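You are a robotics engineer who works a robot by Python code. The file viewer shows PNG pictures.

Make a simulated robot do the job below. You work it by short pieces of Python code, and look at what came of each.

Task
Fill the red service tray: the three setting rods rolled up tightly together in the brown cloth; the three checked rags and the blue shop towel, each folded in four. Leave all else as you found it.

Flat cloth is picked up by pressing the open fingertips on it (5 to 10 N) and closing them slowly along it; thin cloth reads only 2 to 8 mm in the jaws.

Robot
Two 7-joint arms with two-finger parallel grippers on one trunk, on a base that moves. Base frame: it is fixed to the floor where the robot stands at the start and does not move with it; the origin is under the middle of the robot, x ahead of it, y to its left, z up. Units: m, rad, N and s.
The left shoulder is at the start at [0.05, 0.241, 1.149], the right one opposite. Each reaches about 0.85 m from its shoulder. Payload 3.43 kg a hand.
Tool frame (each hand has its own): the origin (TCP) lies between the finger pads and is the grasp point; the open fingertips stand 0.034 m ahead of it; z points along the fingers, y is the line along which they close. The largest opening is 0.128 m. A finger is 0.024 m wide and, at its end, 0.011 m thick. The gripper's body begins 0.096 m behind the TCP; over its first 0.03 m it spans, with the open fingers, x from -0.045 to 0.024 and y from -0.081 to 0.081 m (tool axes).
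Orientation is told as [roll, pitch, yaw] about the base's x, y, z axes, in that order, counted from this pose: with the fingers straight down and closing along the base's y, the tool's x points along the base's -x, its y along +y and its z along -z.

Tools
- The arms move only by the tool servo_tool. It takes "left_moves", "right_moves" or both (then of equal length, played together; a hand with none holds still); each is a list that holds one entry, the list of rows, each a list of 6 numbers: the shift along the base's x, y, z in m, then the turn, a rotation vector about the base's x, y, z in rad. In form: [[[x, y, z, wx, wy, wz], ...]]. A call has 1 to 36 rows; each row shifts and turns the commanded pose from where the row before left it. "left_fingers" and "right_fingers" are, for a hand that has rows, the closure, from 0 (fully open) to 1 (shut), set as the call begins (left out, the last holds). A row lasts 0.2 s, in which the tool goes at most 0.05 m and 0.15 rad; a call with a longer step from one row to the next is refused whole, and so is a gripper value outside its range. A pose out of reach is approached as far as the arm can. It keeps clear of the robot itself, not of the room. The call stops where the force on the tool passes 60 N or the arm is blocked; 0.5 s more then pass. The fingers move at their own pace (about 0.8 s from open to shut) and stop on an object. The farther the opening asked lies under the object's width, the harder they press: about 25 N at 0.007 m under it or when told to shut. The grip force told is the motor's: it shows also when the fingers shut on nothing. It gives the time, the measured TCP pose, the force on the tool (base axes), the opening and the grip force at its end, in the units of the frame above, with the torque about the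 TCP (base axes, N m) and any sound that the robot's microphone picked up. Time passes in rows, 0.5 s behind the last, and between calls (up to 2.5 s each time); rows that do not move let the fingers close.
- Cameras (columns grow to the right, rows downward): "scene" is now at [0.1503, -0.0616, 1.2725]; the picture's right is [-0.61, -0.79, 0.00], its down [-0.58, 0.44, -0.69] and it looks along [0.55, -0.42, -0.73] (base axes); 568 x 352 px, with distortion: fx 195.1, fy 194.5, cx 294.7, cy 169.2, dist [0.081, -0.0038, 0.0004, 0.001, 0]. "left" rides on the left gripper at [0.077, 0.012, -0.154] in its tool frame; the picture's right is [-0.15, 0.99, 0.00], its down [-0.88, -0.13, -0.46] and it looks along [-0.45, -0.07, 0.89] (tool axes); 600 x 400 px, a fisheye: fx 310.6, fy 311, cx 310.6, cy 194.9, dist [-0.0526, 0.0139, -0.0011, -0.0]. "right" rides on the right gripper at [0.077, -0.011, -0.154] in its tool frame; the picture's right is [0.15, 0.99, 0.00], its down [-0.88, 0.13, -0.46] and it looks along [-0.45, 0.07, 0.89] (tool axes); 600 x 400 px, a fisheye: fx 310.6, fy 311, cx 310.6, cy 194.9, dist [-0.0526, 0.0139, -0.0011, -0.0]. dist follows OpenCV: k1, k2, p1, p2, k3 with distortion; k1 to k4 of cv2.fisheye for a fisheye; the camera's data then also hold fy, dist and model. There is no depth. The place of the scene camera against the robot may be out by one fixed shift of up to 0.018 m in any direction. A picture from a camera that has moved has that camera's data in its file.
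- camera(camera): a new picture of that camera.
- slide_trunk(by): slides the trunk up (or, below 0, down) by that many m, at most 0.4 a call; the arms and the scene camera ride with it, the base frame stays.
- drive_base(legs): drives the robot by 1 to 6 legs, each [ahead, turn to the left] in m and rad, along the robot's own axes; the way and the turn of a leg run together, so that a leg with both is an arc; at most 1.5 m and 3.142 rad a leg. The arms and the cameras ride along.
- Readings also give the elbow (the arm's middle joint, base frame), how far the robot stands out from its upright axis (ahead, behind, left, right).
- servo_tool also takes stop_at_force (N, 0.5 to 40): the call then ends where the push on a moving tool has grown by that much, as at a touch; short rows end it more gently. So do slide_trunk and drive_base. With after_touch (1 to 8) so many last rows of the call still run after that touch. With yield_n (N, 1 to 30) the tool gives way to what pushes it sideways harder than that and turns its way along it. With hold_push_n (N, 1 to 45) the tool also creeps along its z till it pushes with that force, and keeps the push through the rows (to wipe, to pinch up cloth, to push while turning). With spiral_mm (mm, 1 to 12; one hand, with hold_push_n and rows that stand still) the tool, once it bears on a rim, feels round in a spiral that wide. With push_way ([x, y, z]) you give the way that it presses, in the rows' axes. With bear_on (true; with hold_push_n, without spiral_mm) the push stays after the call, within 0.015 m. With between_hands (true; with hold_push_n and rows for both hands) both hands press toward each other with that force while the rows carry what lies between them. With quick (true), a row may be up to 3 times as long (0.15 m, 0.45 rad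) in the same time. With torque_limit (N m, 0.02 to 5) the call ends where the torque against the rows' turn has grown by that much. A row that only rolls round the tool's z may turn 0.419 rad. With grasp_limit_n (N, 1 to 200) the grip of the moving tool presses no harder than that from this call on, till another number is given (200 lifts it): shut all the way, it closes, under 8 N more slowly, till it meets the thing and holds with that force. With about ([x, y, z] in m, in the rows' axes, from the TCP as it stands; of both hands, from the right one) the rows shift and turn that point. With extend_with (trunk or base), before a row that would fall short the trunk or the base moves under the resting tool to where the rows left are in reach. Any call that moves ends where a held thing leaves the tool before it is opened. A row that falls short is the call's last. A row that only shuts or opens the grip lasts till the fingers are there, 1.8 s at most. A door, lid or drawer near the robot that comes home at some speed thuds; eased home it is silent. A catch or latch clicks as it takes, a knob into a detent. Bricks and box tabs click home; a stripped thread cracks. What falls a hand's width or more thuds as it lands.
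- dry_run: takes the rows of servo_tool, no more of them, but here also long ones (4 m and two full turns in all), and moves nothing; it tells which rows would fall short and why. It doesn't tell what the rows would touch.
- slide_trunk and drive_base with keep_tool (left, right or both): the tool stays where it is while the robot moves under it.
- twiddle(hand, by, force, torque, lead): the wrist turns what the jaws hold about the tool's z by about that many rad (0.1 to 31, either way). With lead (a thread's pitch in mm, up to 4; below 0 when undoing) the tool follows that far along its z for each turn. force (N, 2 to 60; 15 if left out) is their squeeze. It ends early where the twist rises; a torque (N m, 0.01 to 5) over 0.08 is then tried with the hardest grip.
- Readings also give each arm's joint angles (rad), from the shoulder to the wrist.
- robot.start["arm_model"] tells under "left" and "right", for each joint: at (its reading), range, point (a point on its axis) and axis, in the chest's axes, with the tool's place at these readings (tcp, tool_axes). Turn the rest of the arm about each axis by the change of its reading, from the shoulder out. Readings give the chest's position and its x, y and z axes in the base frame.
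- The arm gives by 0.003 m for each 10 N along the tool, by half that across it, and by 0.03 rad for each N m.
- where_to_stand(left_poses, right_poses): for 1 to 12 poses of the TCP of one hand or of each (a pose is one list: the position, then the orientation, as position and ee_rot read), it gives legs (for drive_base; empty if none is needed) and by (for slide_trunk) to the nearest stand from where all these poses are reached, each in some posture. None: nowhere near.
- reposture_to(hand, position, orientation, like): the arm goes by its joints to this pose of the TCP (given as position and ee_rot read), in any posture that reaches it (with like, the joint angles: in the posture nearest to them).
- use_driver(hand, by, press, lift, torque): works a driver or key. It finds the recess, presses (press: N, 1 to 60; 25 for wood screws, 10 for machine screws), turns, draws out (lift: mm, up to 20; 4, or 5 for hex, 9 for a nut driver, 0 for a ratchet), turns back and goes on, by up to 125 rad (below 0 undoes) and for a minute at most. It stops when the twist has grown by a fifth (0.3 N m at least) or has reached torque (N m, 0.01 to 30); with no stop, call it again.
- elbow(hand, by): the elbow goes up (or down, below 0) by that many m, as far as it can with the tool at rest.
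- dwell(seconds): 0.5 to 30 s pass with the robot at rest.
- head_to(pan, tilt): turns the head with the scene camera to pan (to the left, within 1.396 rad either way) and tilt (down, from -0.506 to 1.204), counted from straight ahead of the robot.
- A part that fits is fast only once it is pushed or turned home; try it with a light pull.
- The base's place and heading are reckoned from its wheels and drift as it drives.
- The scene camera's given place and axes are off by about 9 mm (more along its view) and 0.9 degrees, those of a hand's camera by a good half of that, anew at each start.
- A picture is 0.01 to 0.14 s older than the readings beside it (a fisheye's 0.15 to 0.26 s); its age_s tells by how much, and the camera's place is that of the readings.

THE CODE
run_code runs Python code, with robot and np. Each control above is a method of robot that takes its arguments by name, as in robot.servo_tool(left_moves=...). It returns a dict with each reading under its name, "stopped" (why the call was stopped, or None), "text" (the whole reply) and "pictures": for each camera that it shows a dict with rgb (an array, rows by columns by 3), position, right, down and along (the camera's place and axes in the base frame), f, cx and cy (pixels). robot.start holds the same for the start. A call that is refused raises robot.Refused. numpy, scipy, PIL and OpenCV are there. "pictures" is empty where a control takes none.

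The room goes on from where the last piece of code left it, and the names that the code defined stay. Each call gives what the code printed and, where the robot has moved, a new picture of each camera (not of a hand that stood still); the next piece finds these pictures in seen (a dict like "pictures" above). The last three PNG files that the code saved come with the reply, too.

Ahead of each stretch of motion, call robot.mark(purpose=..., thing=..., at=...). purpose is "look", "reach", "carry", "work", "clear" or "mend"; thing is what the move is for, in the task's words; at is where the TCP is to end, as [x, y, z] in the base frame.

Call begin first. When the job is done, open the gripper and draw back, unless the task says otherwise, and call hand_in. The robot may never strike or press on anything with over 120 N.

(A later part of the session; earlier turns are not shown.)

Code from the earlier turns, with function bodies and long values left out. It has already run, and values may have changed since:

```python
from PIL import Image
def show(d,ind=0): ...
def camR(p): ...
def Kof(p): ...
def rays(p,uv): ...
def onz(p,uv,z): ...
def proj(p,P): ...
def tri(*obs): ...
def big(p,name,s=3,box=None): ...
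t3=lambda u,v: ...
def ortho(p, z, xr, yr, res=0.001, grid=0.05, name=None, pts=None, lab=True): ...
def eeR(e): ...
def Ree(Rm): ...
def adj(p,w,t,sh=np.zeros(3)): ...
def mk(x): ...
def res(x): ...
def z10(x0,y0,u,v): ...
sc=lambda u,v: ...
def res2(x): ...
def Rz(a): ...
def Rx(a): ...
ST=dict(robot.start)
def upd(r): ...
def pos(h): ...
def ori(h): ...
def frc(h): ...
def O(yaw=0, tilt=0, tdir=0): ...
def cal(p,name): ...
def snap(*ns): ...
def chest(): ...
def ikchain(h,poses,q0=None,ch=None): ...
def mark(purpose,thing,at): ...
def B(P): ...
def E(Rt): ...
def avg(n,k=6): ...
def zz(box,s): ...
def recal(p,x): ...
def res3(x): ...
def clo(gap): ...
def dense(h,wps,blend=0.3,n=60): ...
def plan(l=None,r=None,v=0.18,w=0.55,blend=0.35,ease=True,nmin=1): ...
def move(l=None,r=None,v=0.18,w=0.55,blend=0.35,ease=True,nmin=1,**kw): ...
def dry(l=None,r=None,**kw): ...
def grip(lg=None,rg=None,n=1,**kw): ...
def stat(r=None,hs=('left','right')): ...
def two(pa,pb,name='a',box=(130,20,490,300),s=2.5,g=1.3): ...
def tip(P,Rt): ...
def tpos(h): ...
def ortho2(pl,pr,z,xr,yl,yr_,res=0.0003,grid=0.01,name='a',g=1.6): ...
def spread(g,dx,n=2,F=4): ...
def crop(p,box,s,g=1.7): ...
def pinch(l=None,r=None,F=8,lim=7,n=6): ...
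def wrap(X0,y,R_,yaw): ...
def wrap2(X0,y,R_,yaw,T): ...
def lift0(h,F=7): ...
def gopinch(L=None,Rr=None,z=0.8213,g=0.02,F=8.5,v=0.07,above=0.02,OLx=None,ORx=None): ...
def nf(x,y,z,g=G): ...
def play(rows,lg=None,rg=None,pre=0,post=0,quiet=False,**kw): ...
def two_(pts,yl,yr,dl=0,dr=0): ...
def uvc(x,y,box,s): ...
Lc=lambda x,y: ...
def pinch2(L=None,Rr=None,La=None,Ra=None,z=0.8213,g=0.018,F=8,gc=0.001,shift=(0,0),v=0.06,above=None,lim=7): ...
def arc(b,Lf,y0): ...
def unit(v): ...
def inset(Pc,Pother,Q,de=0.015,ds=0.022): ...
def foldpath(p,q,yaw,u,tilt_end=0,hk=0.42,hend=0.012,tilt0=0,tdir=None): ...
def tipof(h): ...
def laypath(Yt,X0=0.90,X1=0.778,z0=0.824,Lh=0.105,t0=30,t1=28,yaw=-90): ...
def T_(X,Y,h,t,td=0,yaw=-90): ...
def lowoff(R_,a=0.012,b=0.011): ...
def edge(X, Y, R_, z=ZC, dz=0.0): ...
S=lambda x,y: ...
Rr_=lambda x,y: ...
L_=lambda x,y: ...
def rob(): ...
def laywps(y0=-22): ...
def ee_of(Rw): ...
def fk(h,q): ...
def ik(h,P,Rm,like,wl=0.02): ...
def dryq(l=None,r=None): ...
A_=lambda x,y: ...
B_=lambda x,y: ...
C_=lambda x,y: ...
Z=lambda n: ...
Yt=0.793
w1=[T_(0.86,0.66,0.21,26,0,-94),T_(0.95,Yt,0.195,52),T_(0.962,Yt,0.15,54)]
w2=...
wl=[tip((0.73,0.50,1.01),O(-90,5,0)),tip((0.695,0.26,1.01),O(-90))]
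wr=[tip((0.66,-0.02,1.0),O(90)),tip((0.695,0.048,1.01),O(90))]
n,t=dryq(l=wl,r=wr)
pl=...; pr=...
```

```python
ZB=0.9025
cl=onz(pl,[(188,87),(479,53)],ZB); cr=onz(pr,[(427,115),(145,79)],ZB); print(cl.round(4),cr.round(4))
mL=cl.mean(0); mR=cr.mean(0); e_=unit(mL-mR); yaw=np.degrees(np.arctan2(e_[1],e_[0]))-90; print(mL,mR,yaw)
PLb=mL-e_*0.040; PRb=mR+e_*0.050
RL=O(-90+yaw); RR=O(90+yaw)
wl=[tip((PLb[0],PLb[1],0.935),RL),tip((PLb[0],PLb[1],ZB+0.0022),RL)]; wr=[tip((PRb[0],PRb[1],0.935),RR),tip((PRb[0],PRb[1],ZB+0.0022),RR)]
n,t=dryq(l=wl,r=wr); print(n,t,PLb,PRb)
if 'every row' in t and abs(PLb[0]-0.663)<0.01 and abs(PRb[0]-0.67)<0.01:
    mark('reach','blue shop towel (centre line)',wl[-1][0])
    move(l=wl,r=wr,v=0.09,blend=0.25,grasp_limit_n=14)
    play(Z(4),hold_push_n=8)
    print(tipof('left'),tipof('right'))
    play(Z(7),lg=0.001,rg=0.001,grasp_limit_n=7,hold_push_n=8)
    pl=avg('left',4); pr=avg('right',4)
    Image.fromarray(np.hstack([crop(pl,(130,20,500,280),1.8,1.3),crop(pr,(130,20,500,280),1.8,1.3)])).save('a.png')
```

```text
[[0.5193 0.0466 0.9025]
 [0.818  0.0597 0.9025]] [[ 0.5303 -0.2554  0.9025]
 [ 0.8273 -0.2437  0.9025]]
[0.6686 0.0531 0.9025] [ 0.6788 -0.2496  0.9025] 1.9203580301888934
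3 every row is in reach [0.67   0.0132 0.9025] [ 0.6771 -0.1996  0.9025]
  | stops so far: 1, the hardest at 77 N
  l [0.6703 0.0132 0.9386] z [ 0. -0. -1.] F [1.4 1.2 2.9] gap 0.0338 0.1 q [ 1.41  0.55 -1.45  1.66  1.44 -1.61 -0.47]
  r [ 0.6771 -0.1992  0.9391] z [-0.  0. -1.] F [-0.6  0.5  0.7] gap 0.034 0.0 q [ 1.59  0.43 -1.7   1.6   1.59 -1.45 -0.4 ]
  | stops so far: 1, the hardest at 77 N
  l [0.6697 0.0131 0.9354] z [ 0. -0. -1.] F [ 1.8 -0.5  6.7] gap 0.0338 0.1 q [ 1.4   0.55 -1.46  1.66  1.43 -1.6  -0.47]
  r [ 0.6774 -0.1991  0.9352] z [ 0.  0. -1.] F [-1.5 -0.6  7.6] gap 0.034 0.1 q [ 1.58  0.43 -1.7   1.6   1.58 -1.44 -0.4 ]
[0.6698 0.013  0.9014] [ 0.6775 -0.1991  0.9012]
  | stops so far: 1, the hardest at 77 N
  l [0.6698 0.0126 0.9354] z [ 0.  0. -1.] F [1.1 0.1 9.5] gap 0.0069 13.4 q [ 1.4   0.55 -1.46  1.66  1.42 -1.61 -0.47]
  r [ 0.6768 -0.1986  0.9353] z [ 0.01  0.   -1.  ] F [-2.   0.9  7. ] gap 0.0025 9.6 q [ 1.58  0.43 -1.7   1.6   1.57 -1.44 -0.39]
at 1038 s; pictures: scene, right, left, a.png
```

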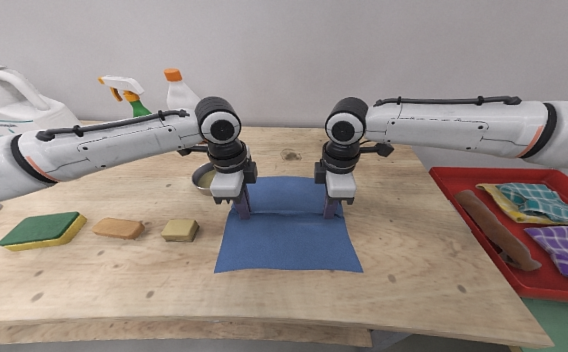

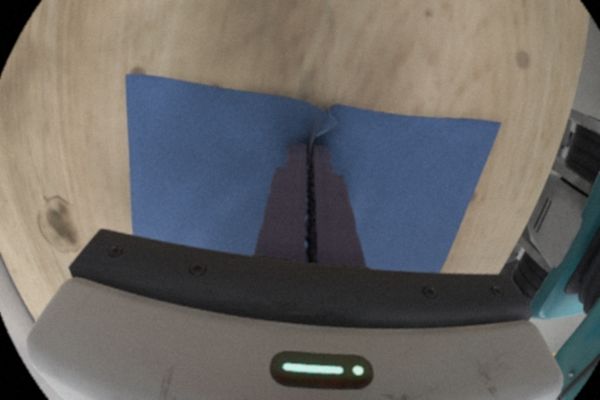

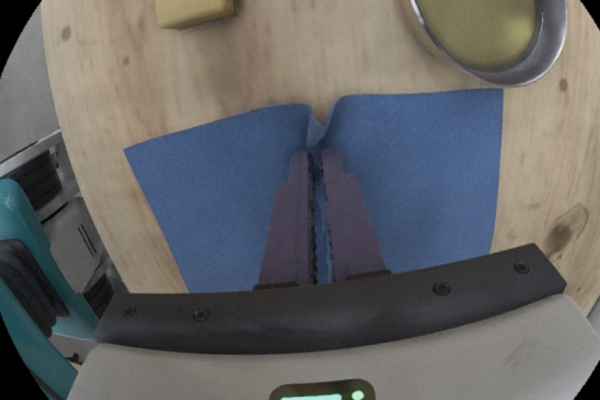

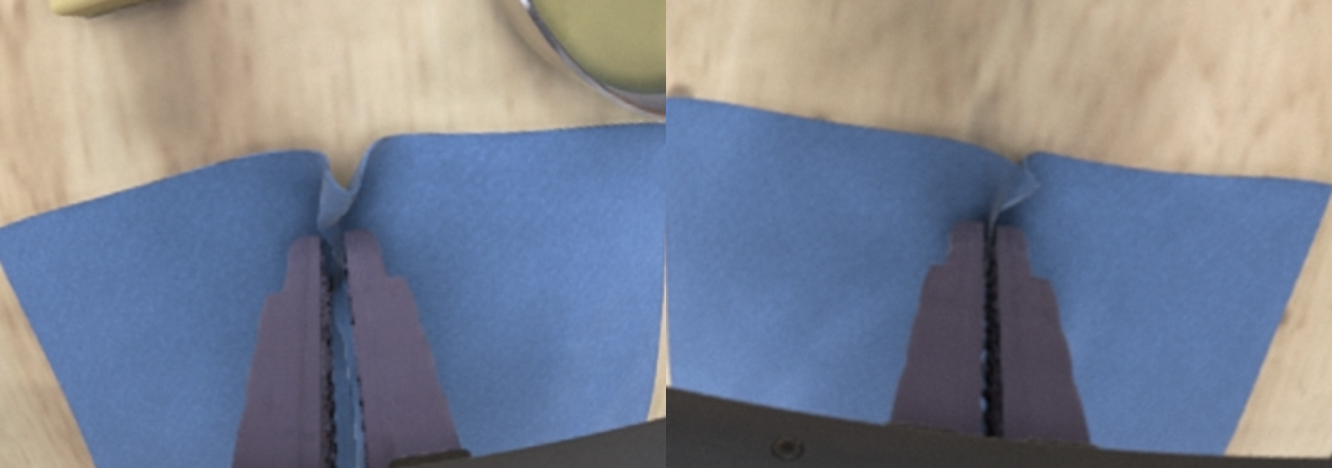

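```python
play(Z(3),lg=0.0,rg=0.0,grasp_limit_n=10,hold_push_n=4)
sp=np.linalg.norm((tipof('left')-tipof('right'))[:2])-0.001; print(sp)
def pair(X,Yl,z,t=0,yw=0):
    c,s_=np.cos(np.radians(yw)),np.sin(np.radians(yw))
    return tip((X,Yl,z),O(-90+yw,t,0)),tip((X+sp*s_,Yl-sp*c,z),O(90+yw,t,0))
W_=[pair(0.672,0.008,0.96,0,1.9),pair(0.70,-0.02,1.04,3,1),pair(0.765,-0.05,1.075,8,0)]
wl=[a for a,b in W_]; wr=[b for a,b in W_]
n,t=dryq(l=wl,r=wr); print(n,t)
if 'every row' in t and 0.001<ST['left_finger_gap']<0.005:
    mark('work','blue shop towel (first fold)',wl[-1][0])
    move(l=wl,r=wr,v=0.11,post=2)
    ps=avg('scene',4); pl=avg('left',3); pr=avg('right',3); big(ps,'a',2.2)
```

```text
| stops so far: 1, the hardest at 77 N
  l [0.6698 0.0126 0.9355] z [ 0.  0. -1.] F [ 1.6 -1.5  4. ] gap 0.0067 12.8 q [ 1.4   0.55 -1.46  1.66  1.42 -1.61 -0.47]
  r [ 0.677  -0.1986  0.9353] z [ 0.  0. -1.] F [-2.1  1.3  3.9] gap 0.0025 9.1 q [ 1.58  0.43 -1.7   1.6   1.57 -1.44 -0.39]
0.21019692976069668
5 every row is in reach
at 1039 s; pictures: scene
```

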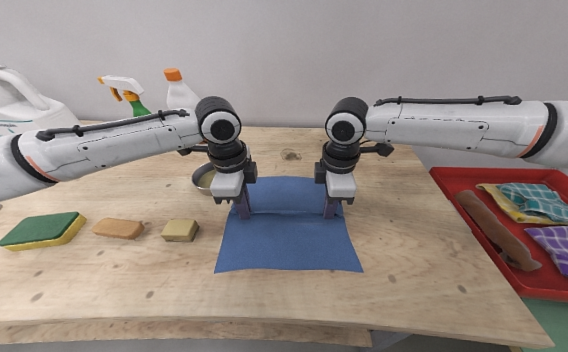

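```python
mark('work','blue shop towel (first fold)',wl[-1][0])
move(l=wl,r=wr,v=0.11,post=2)
ps=avg('scene',4); pl=avg('left',3); pr=avg('right',3); big(ps,'a',2.2)
Image.fromarray(np.hstack([crop(pl,(220,30,420,260),3,1.3),crop(pr,(220,30,420,260),3,1.3)])).save('b.png')
```

```text
| stops so far: 1, the hardest at 77 N
  l [ 0.7609 -0.049   1.1078] z [ 0.14  0.   -0.99] F [ 0.7 -2.4  1.2] gap 0.0067 12.6 q [ 1.71  0.22 -1.34  1.18  1.48 -1.78 -0.66]
  r [ 0.7609 -0.2612  1.1077] z [ 0.13 -0.   -0.99] F [-1.1  1.4 -0.8] gap 0.0023 9.2 q [ 1.83  0.48 -1.56  1.35  1.66 -1.67 -0.65]
at 1043 s; pictures: scene, right, left, a.png, b.png
```

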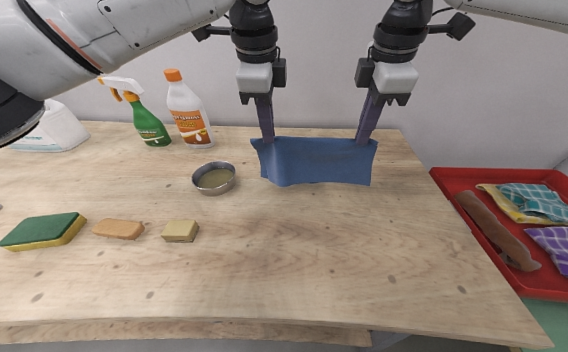

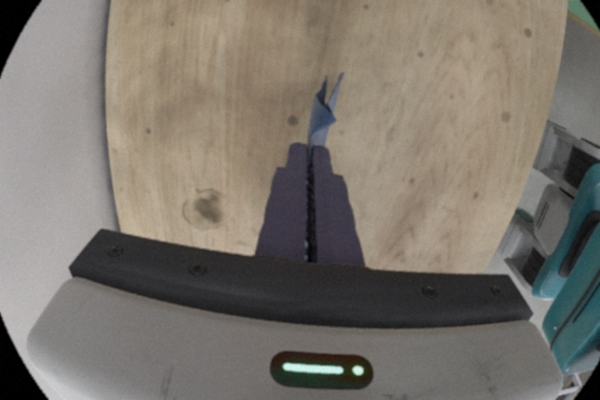

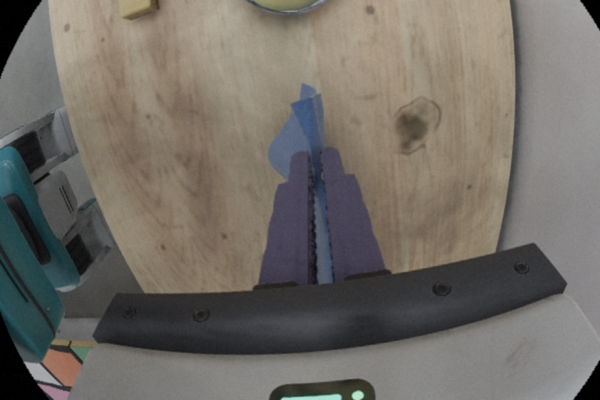

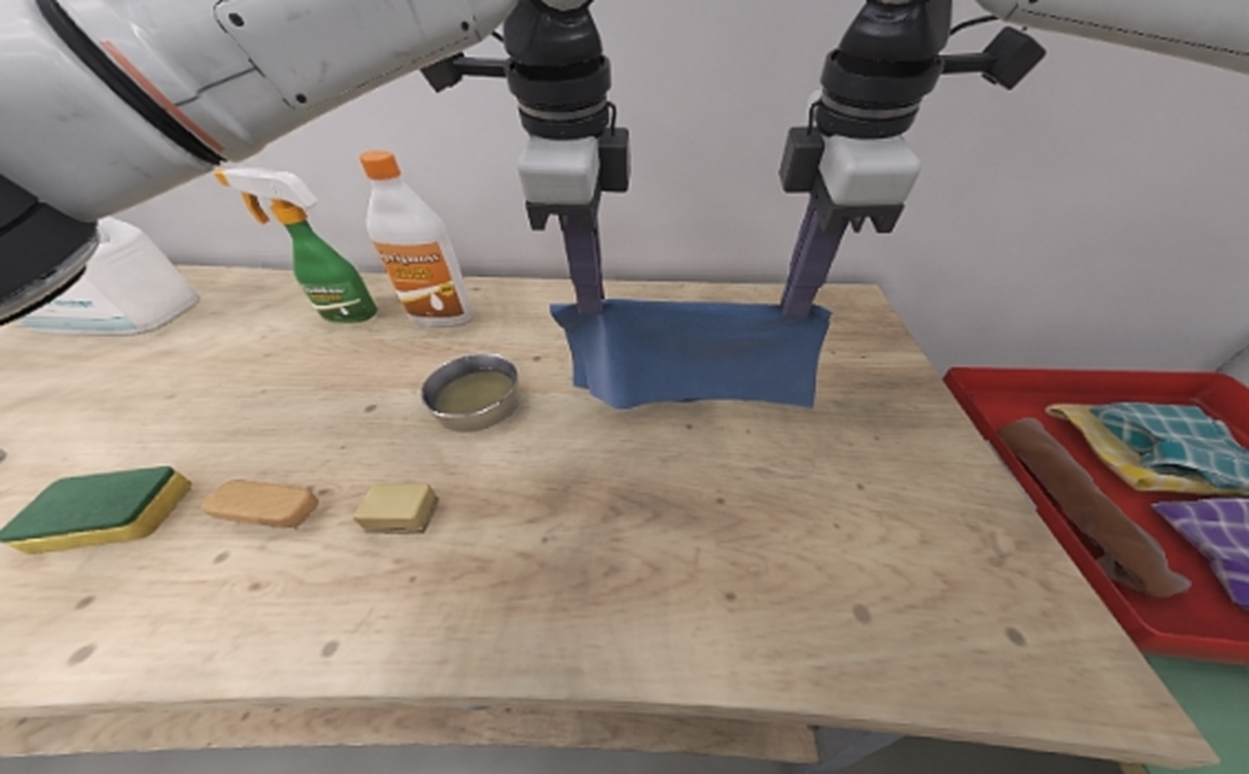

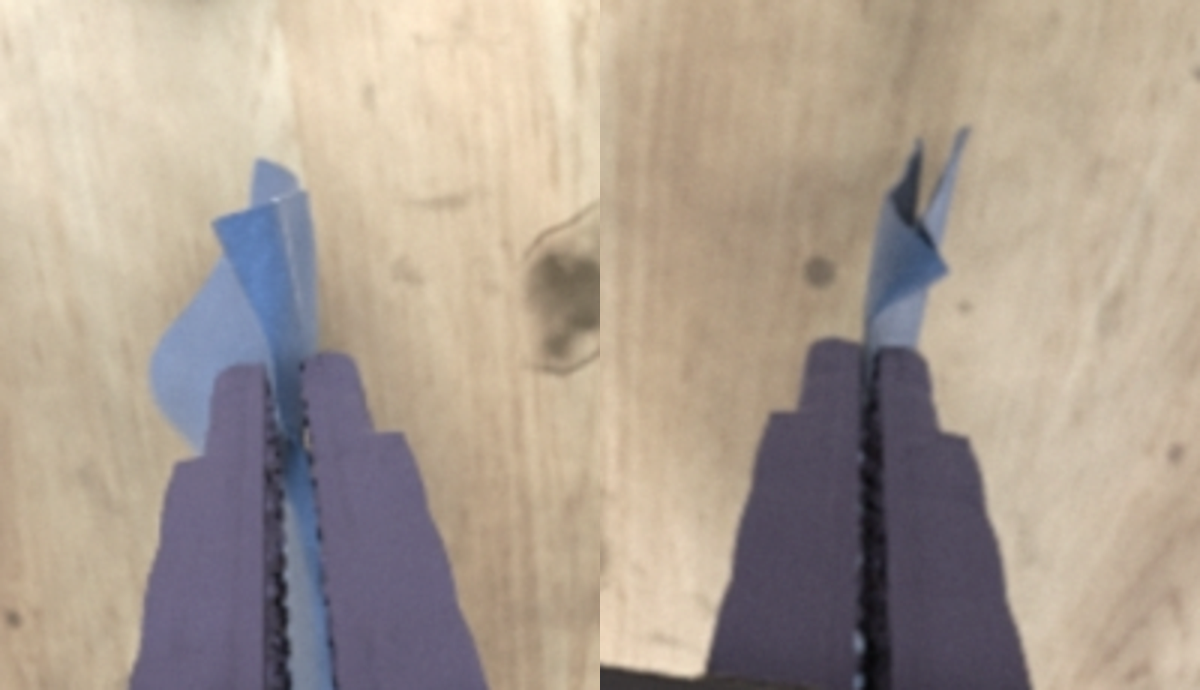

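```python
W_=[pair(0.78,-0.05,1.052,9),pair(0.74,-0.05,1.034,9),pair(0.69,-0.05,1.013,9),pair(0.64,-0.05,0.987,10),pair(0.60,-0.05,0.952,12),pair(0.575,-0.05,0.914,14)]
wl=[a for a,b in W_]; wr=[b for a,b in W_]
n,t=dryq(l=wl,r=wr); print(n,t)
if 'every row' in t:
    mark('work','blue shop towel (first fold)',wl[-1][0])
    move(l=wl,r=wr,v=0.09,blend=0.4,post=1)
    ps=avg('scene',8); pl=avg('left',4); pr=avg('right',4)
    ortho2(pl,pr,0.904,(0.53,0.76),(-0.16,0.03),(-0.34,-0.15),0.0003,0.02,'a',1.3)
```

```text
6 every row is in reach
  | stops so far: 1, the hardest at 77 N
  l [ 0.5664 -0.0506  0.9476] z [ 0.23 -0.   -0.97] F [ 1.2 -0.4  2. ] gap 0.0023 10.4 q [ 1.42  0.49 -1.53  2.19  1.2  -1.63  0.06]
  r [ 0.5663 -0.2602  0.9466] z [ 0.24  0.   -0.97] F [-0.1  0.4  0.7] gap 0.0023 9.0 q [ 1.63  0.75 -1.75  2.34  1.26 -1.45  0.08]
at 1047 s; pictures: scene, right, left, a.png
```

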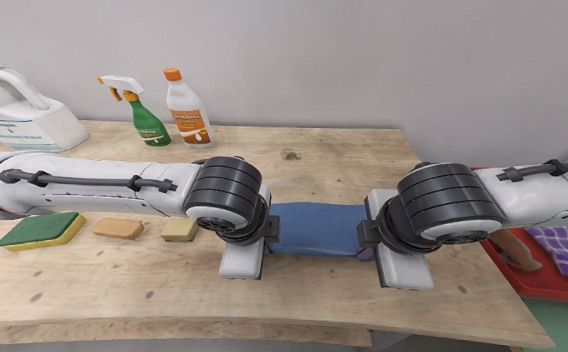

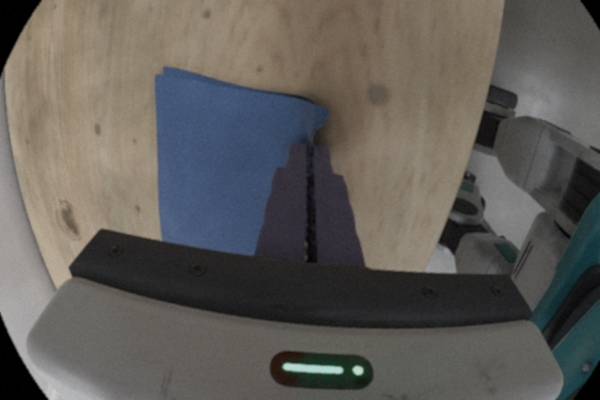

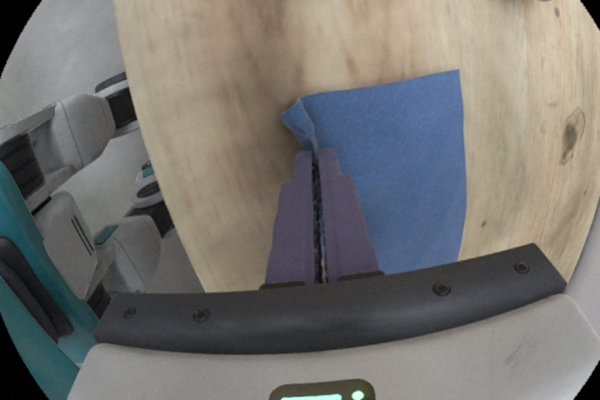

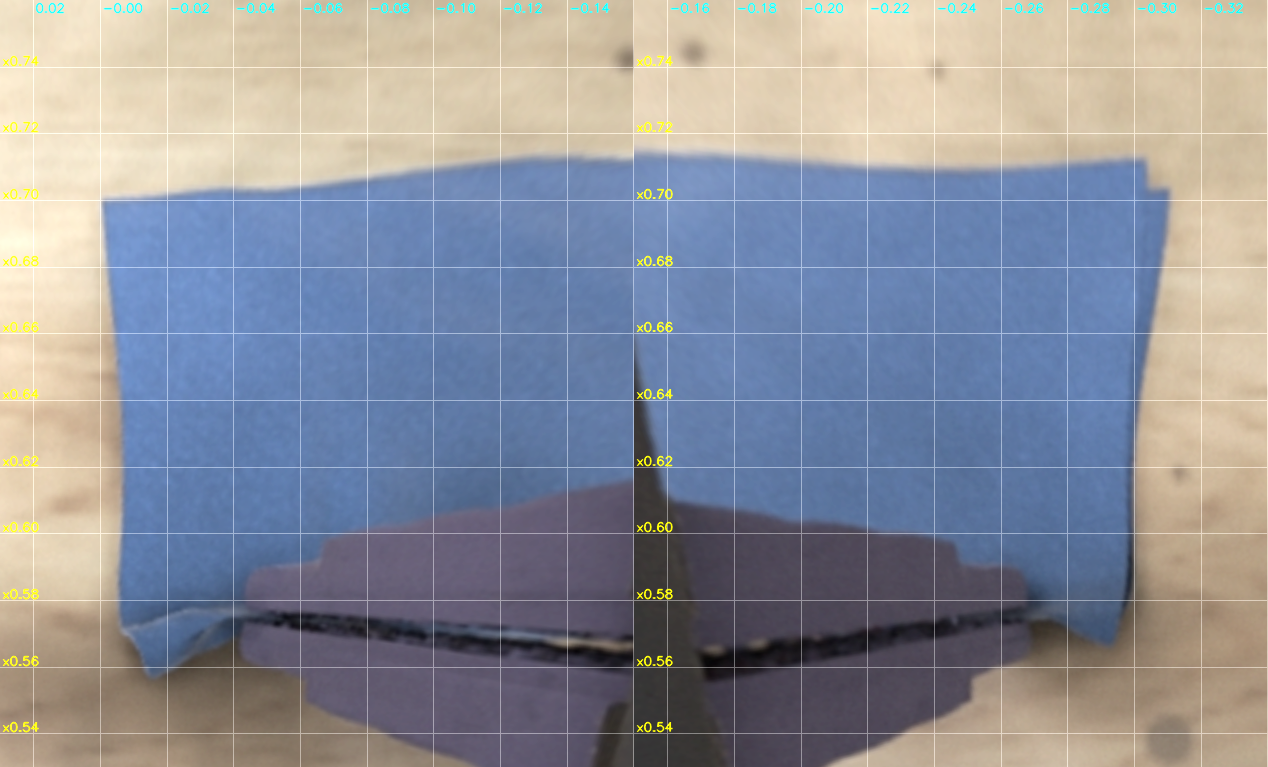

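```python
stat()
```

```text
  l [ 0.5664 -0.0506  0.9476] z [ 0.23 -0.   -0.97] F [ 1.2 -0.4  2. ] gap 0.0023 10.4 q [ 1.42  0.49 -1.53  2.19  1.2  -1.63  0.06]
  r [ 0.5663 -0.2602  0.9466] z [ 0.24  0.   -0.97] F [-0.1  0.4  0.7] gap 0.0023 9.0 q [ 1.63  0.75 -1.75  2.34  1.26 -1.45  0.08]
at 1047 s; pictures: none, as the robot has not moved
```

```python
ps=avg('scene'); pl=avg('left',3); pr=avg('right',3)
big(ps,'a',2)
ortho(ps,0.903,(0.42,0.85),(-0.45,0.15),0.0007,0.05,'b')
Image.fromarray(np.hstack([pl['rgb'],pr['rgb']])).save('c.png')
print(ST.keys())
```

```text
dict_keys(['stopped', 'text', 't', 'left_position', 'left_ee_rot', 'left_force', 'left_torque', 'left_finger_gap', 'left_gripper_force', 'left_joint angles', 'left_elbow', 'right_position', 'right_ee_rot', 'right_force', 'right_torque', 'right_finger_gap', 'right_gripper_force', 'right_joint angles', 'right_elbow', 'trunk travel left (down, up)', 'robot x, y, heading', 'stands out', 'chest position', 'chest axes', 'head pan, tilt', 'pictures', 'arm_model', 'cut short', 'taken', "left joints allow a turn about the tool's z of", 'left_mean force', 'right_mean force', "right joints allow a turn about the tool's z of", 'stopped in row 7 (left hand)', 'stopped in row 6 (left hand)', 'stopped in row 5 (left hand)', 'right hand out of reach, approached as far as the arm can', 'stops so far', 'stopped in row 3 (left hand)'])
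at 1047 s; pictures: a.png, b.png, c.png
```

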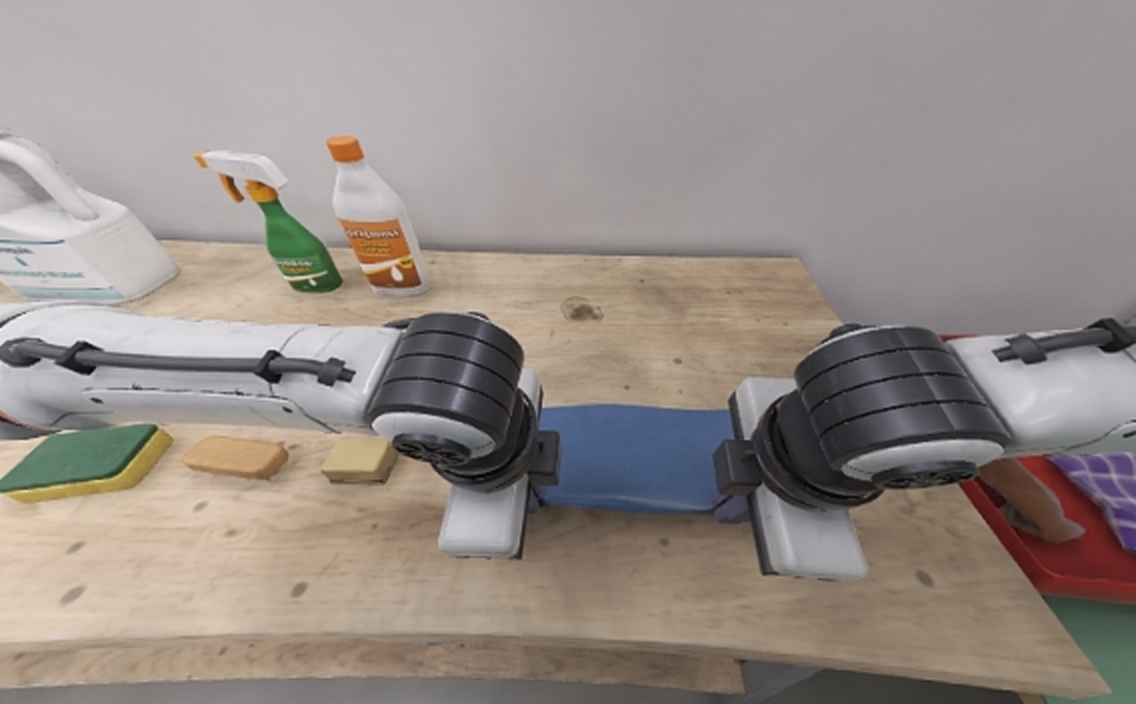

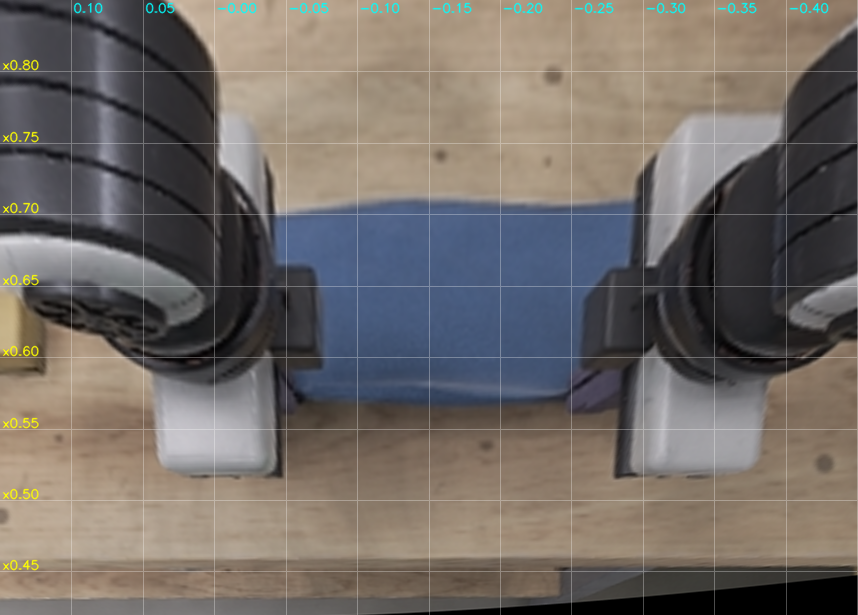

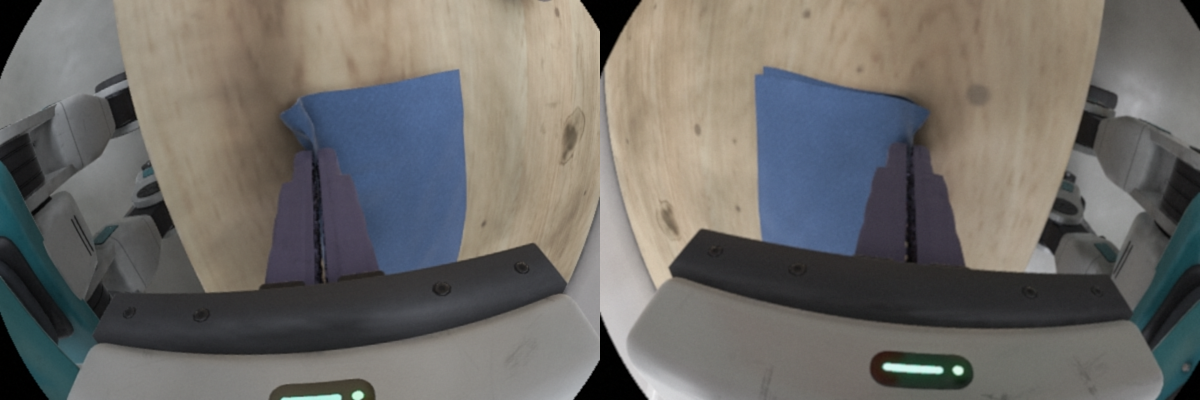

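```python
print(sp)
sp=0.21
P=[pair(0.560,-0.05,0.914,14),pair(0.545,-0.05,0.920,14),pair(0.532,-0.05,0.94,12),pair(0.53,-0.05,0.965,10)]
mark('clear','blue shop towel',P[-1][1][0])
r=move([p[0] for p in P],[p[1] for p in P],v=0.07,lg=0.028,rg=0.028,pre=2,grasp_limit_n=200)
ps=avg('scene'); pl=avg('left',3); pr=avg('right',3)
ortho(ps,0.903,(0.42,0.85),(-0.45,0.15),0.0007,0.05,'b')
Image.fromarray(np.hstack([pl['rgb'],pr['rgb']])).save('c.png')
```

```text
0.21019692976069668
  | stops so far: 1, the hardest at 77 N
  l [ 0.5238 -0.05    0.9981] z [ 0.18  0.   -0.98] F [ 1.3 -1.1 -1.2] gap 0.0283 0.0 q [ 1.49  0.47 -1.41  2.29  1.42 -1.74  0.18]
  r [ 0.5241 -0.2602  0.9984] z [ 0.18 -0.   -0.98] F [-0.3  0.5 -0.4] gap 0.0283 0.2 q [ 1.74  0.75 -1.64  2.43  1.51 -1.54  0.15]
at 1050 s; pictures: scene, right, left, b.png, c.png
```

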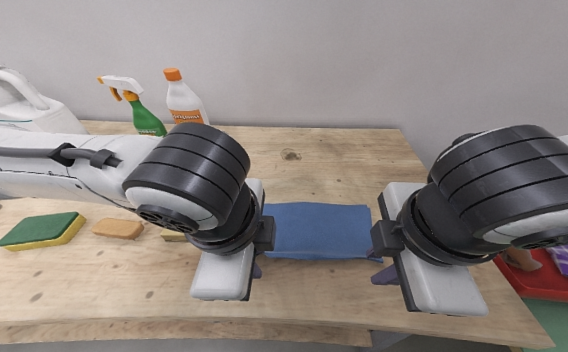

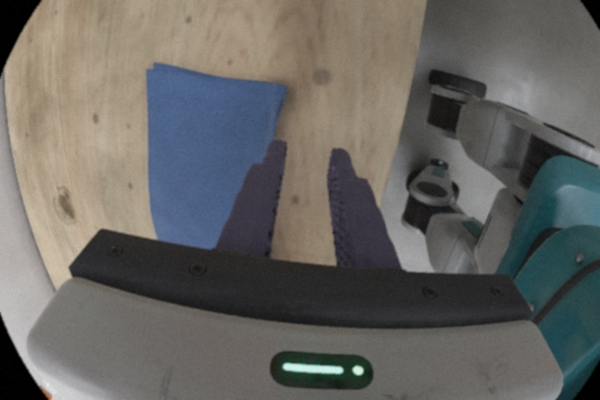

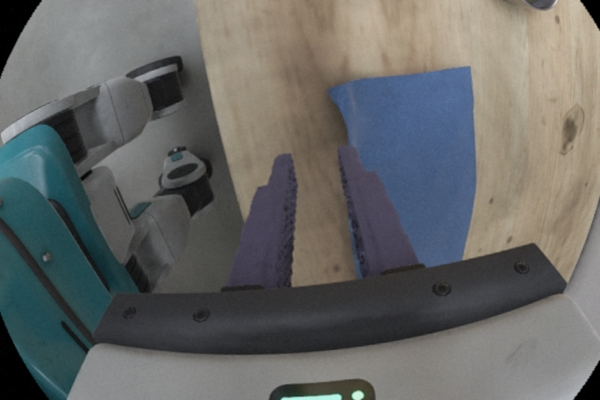

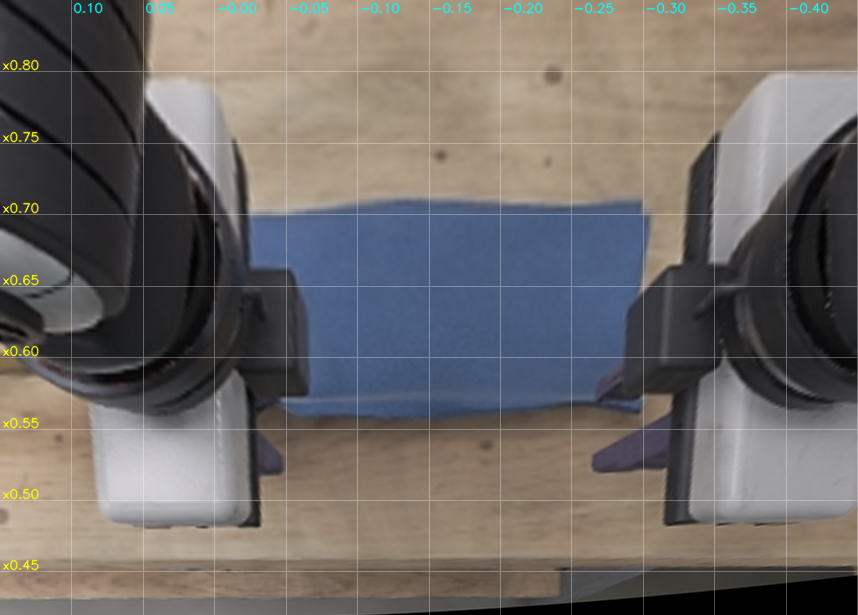

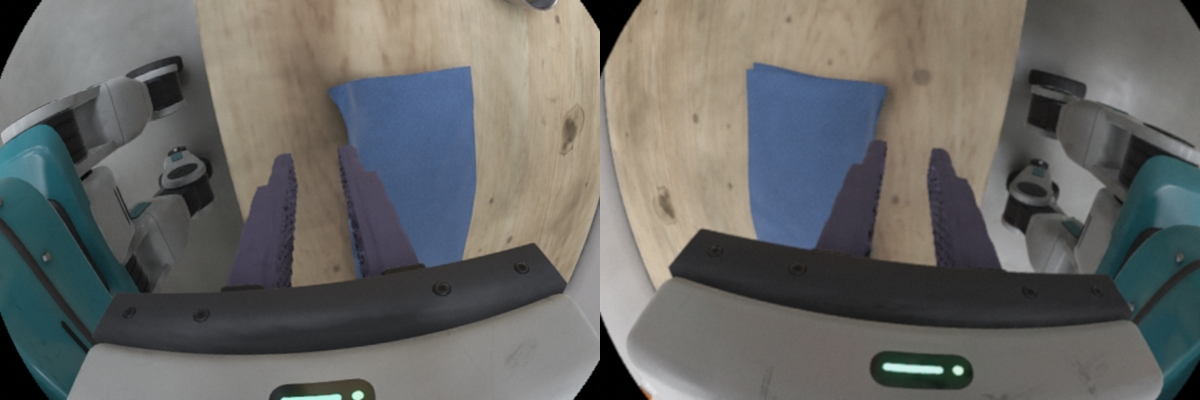

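```python
Lp=[tip((0.50,0.08,0.99),O(-80,10,0)),tip((0.46,0.18,1.0),O(-65,10,0))]
Rp=[tip((0.575,-0.225,0.975),O(45,5,0)),tip((0.632,-0.153,0.965),O(0,0,0))]
print(dryq(Lp,Rp))
mark('reach','blue shop towel',Rp[-1][0])
r=move(Lp,Rp,v=0.16,w=0.6,rg=0.085)
ps=avg('scene'); pr=avg('right',4)
ortho(pr,0.903,(0.50,0.78),(-0.36,0.05),0.0005,0.02,'b')
print(r['text'])
```

```text
(12, 'left hand would fall short: row 6, 7, 8, 9, 10, 11, 12 (row 6: joint 4 at its end (1 is at the shoulder); short by 0.016 m and 0.017 rad; the last pose is in reach with the trunk moved by -0.1 m; with extend_with the robot looks for a place from which the rows are in reach)')
  | left hand out of reach, approached as far as the arm can: row 8 (row 8: joint 4 at its end (1 is at the shoulder); short by 0.018 m and 0.035 rad) / stops so far: 1, the hardest at 77 N
  l [0.4989 0.0659 1.0204] z [ 0.17 -0.   -0.99] F [-0.2 -1.5 -0.4] gap 0.0283 0.0 q [ 1.48  0.95 -1.26  2.51  1.57 -1.74  0.1 ]
  r [ 0.5751 -0.2193  1.0075] z [ 0.08 -0.   -1.  ] F [-0.1  0.4  0.2] gap 0.0851 0.2 q [ 1.73  0.59 -1.62  2.11  1.63 -1.54  0.8 ]
t: 1051.9
left_position: [0.4874, 0.1251, 1.0204]
left_ee_rot: [0.166, -0.028, -1.286]
left_force: [0.0, -1.5, -0.4]
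left_torque: [0.27, 0.07, -0.05]
left_finger_gap: 0.0283
left_gripper_force: 0.0
left_joint angles: [1.485, 0.953, -1.262, 2.512, 1.567, -1.742, 0.098]
left_elbow: [0.382, 0.408, 1.196]
left hand out of reach, approached as far as the arm can: row 8 (row 8: joint 4 at its end (1 is at the shoulder); short by 0.018 m and 0.035 rad)
right_position: [0.5972, -0.1489, 1.0075]
right_ee_rot: [-0.056, -0.058, 0.867]
right_force: [-0.1, 0.4, 0.2]
right_torque: [-0.22, -0.05, 0.09]
right_finger_gap: 0.0851
right_gripper_force: 0.2
right_joint angles: [1.733, 0.593, -1.616, 2.108, 1.63, -1.543, 0.803]
right_elbow: [0.587, -0.4509, 1.249]
left joints allow a turn about the tool's z of: [2.967, -2.793]
right joints allow a turn about the tool's z of: [2.269, -3.665]
trunk travel left (down, up): [-0.378, 0.023]
robot x, y, heading: [0.2128, -0.1085, 0.158]
stands out: [0.42, 0.28, 0.55, 0.46]
chest position: [0.2146, -0.1068, 1.2063]
chest axes: [[0.9879, 0.155, 0.0001], [-0.155, 0.9879, 0.0001], [0.0, -0.0001, 1.0]]
head pan, tilt: [0.0, 0.723]
stops so far: 1, the hardest at 77 N
at 1052 s; pictures: scene, right, left, b.png
```

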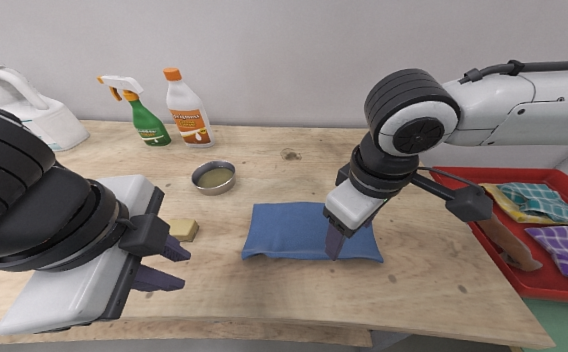

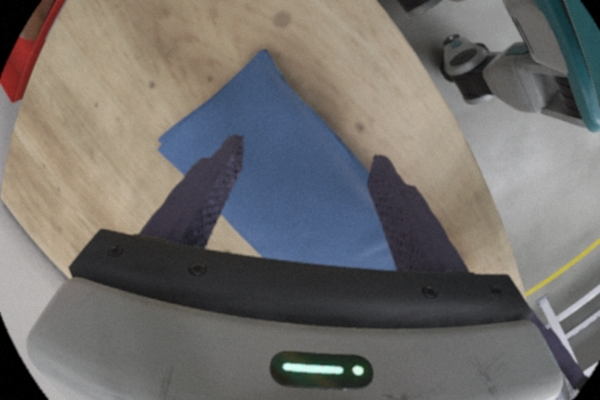

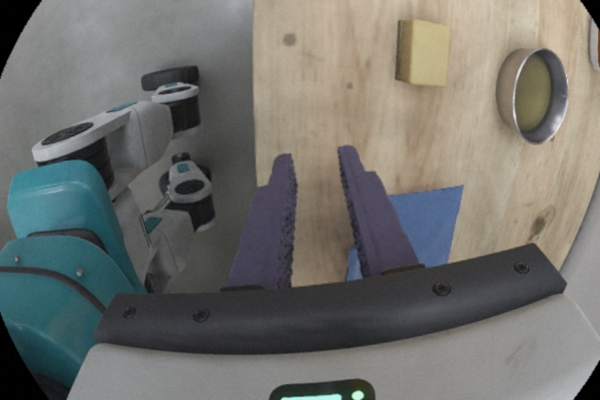

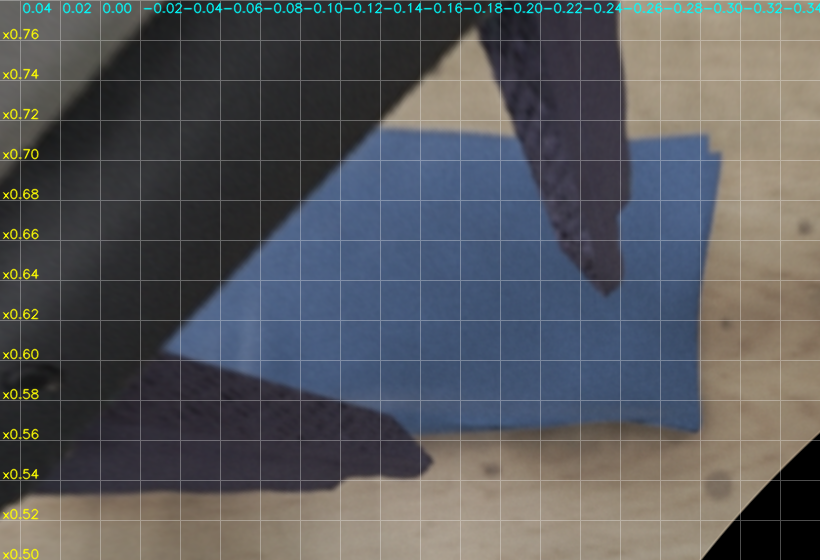

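```python
pl=avg('left',4)
a=ortho(ps,0.903,(0.50,0.78),(-0.36,0.05),0.0005,0.02)
b=ortho(pl,0.903,(0.50,0.78),(-0.36,0.05),0.0005,0.02)
Image.fromarray(np.vstack([a,b])).save('a.png')
ortho(ps,0.8725,(0.45,1.0),(-1.05,-0.45),0.0007,0.05,'b')
big(ps,'c',4,(230,190,400,280))
```

```text
at 1052 s; pictures: a.png, b.png, c.png
```

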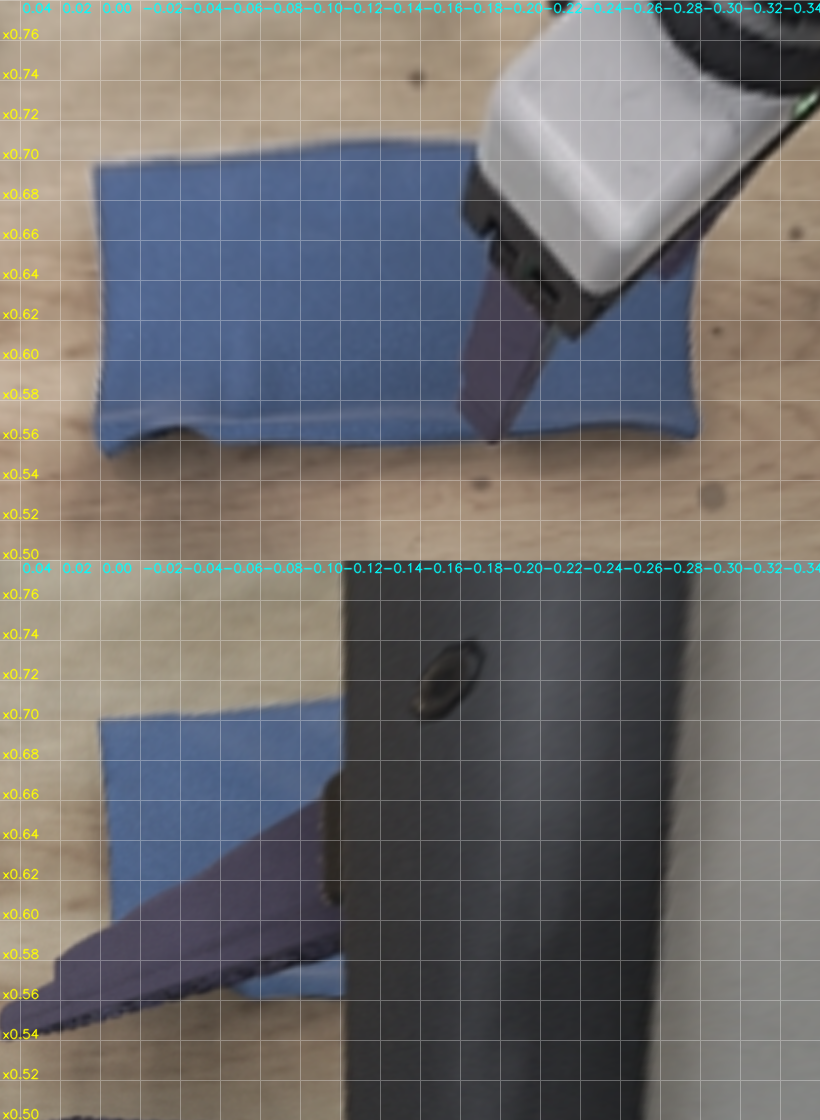

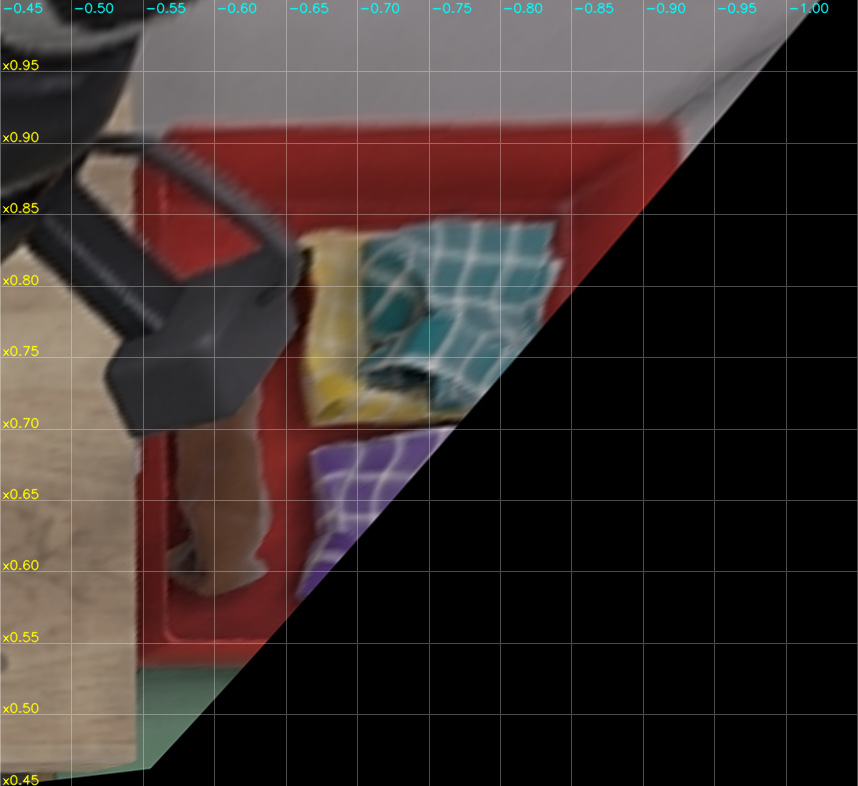

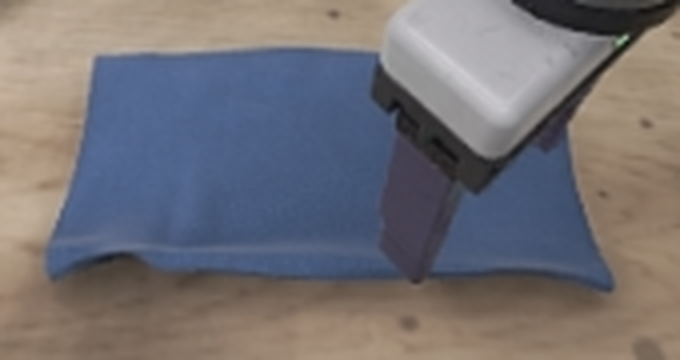

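```python
Rp=[tip((0.622,-0.163,0.955),O(8,0,0)),tip((0.632,-0.1525,0.93),O(0,0,0)),tip((0.632,-0.1525,0.9045),O(0,0,0))]
n,t=dryq(None,Rp); print(n,t)
if 'every row' in t:
    mark('reach','blue shop towel',Rp[-1][0])
    r=move(None,Rp,v=0.12,w=0.65,grasp_limit_n=14)
    print(tipof('right'))
    pr=avg('right',4)
    ortho(pr,0.903,(0.50,0.78),(-0.36,0.05),0.0005,0.02,'b')
```

```text
6 every row is in reach
  | stops so far: 1, the hardest at 77 N
  r [ 0.6321 -0.1518  0.9384] z [-0.   -0.01 -1.  ] F [-0.6  0.9  0.4] gap 0.0851 0.0 q [ 1.59  0.32 -1.7   1.69  1.58 -1.45  1.39]
[ 0.6319 -0.1519  0.9044]
at 1054 s; pictures: scene, right, b.png
```

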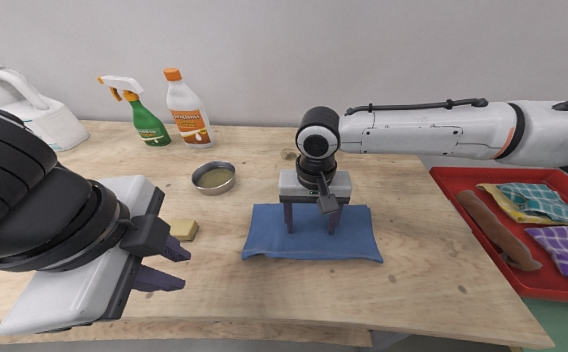

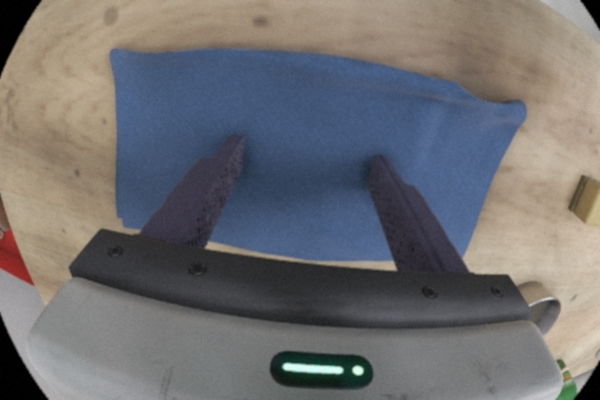

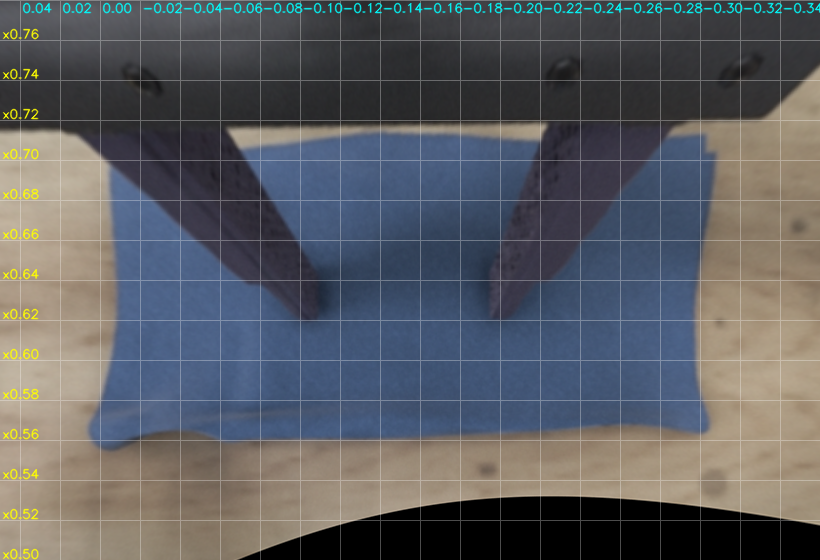

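```python
mark('work','blue shop towel',pos('right'))
r=play({'right':np.zeros((3,6))},hold_push_n=9)
print(tipof('right'))
r=play({'right':np.zeros((9,6))},rg=0.001,grasp_limit_n=7,hold_push_n=9)
print(tipof('right'))
pr=avg('right',4); ps=avg('scene')
big(pr,'a',2); big(ps,'c',4,(230,170,400,280))
```

```text
| stops so far: 1, the hardest at 77 N
  r [ 0.6321 -0.1519  0.9358] z [ 0.  0. -1.] F [-2.5  0.3 10.4] gap 0.0851 0.1 q [ 1.59  0.33 -1.7   1.69  1.57 -1.44  1.39]
[ 0.6321 -0.1519  0.9018]
  | stops so far: 1, the hardest at 77 N
  r [ 0.6328 -0.1517  0.936 ] z [ 0.  0. -1.] F [-1.3 -0.8  8.4] gap 0.0085 5.5 q [ 1.58  0.33 -1.7   1.69  1.56 -1.44  1.4 ]
[ 0.633  -0.1517  0.902 ]
at 1062 s; pictures: scene, right, a.png, c.png
```

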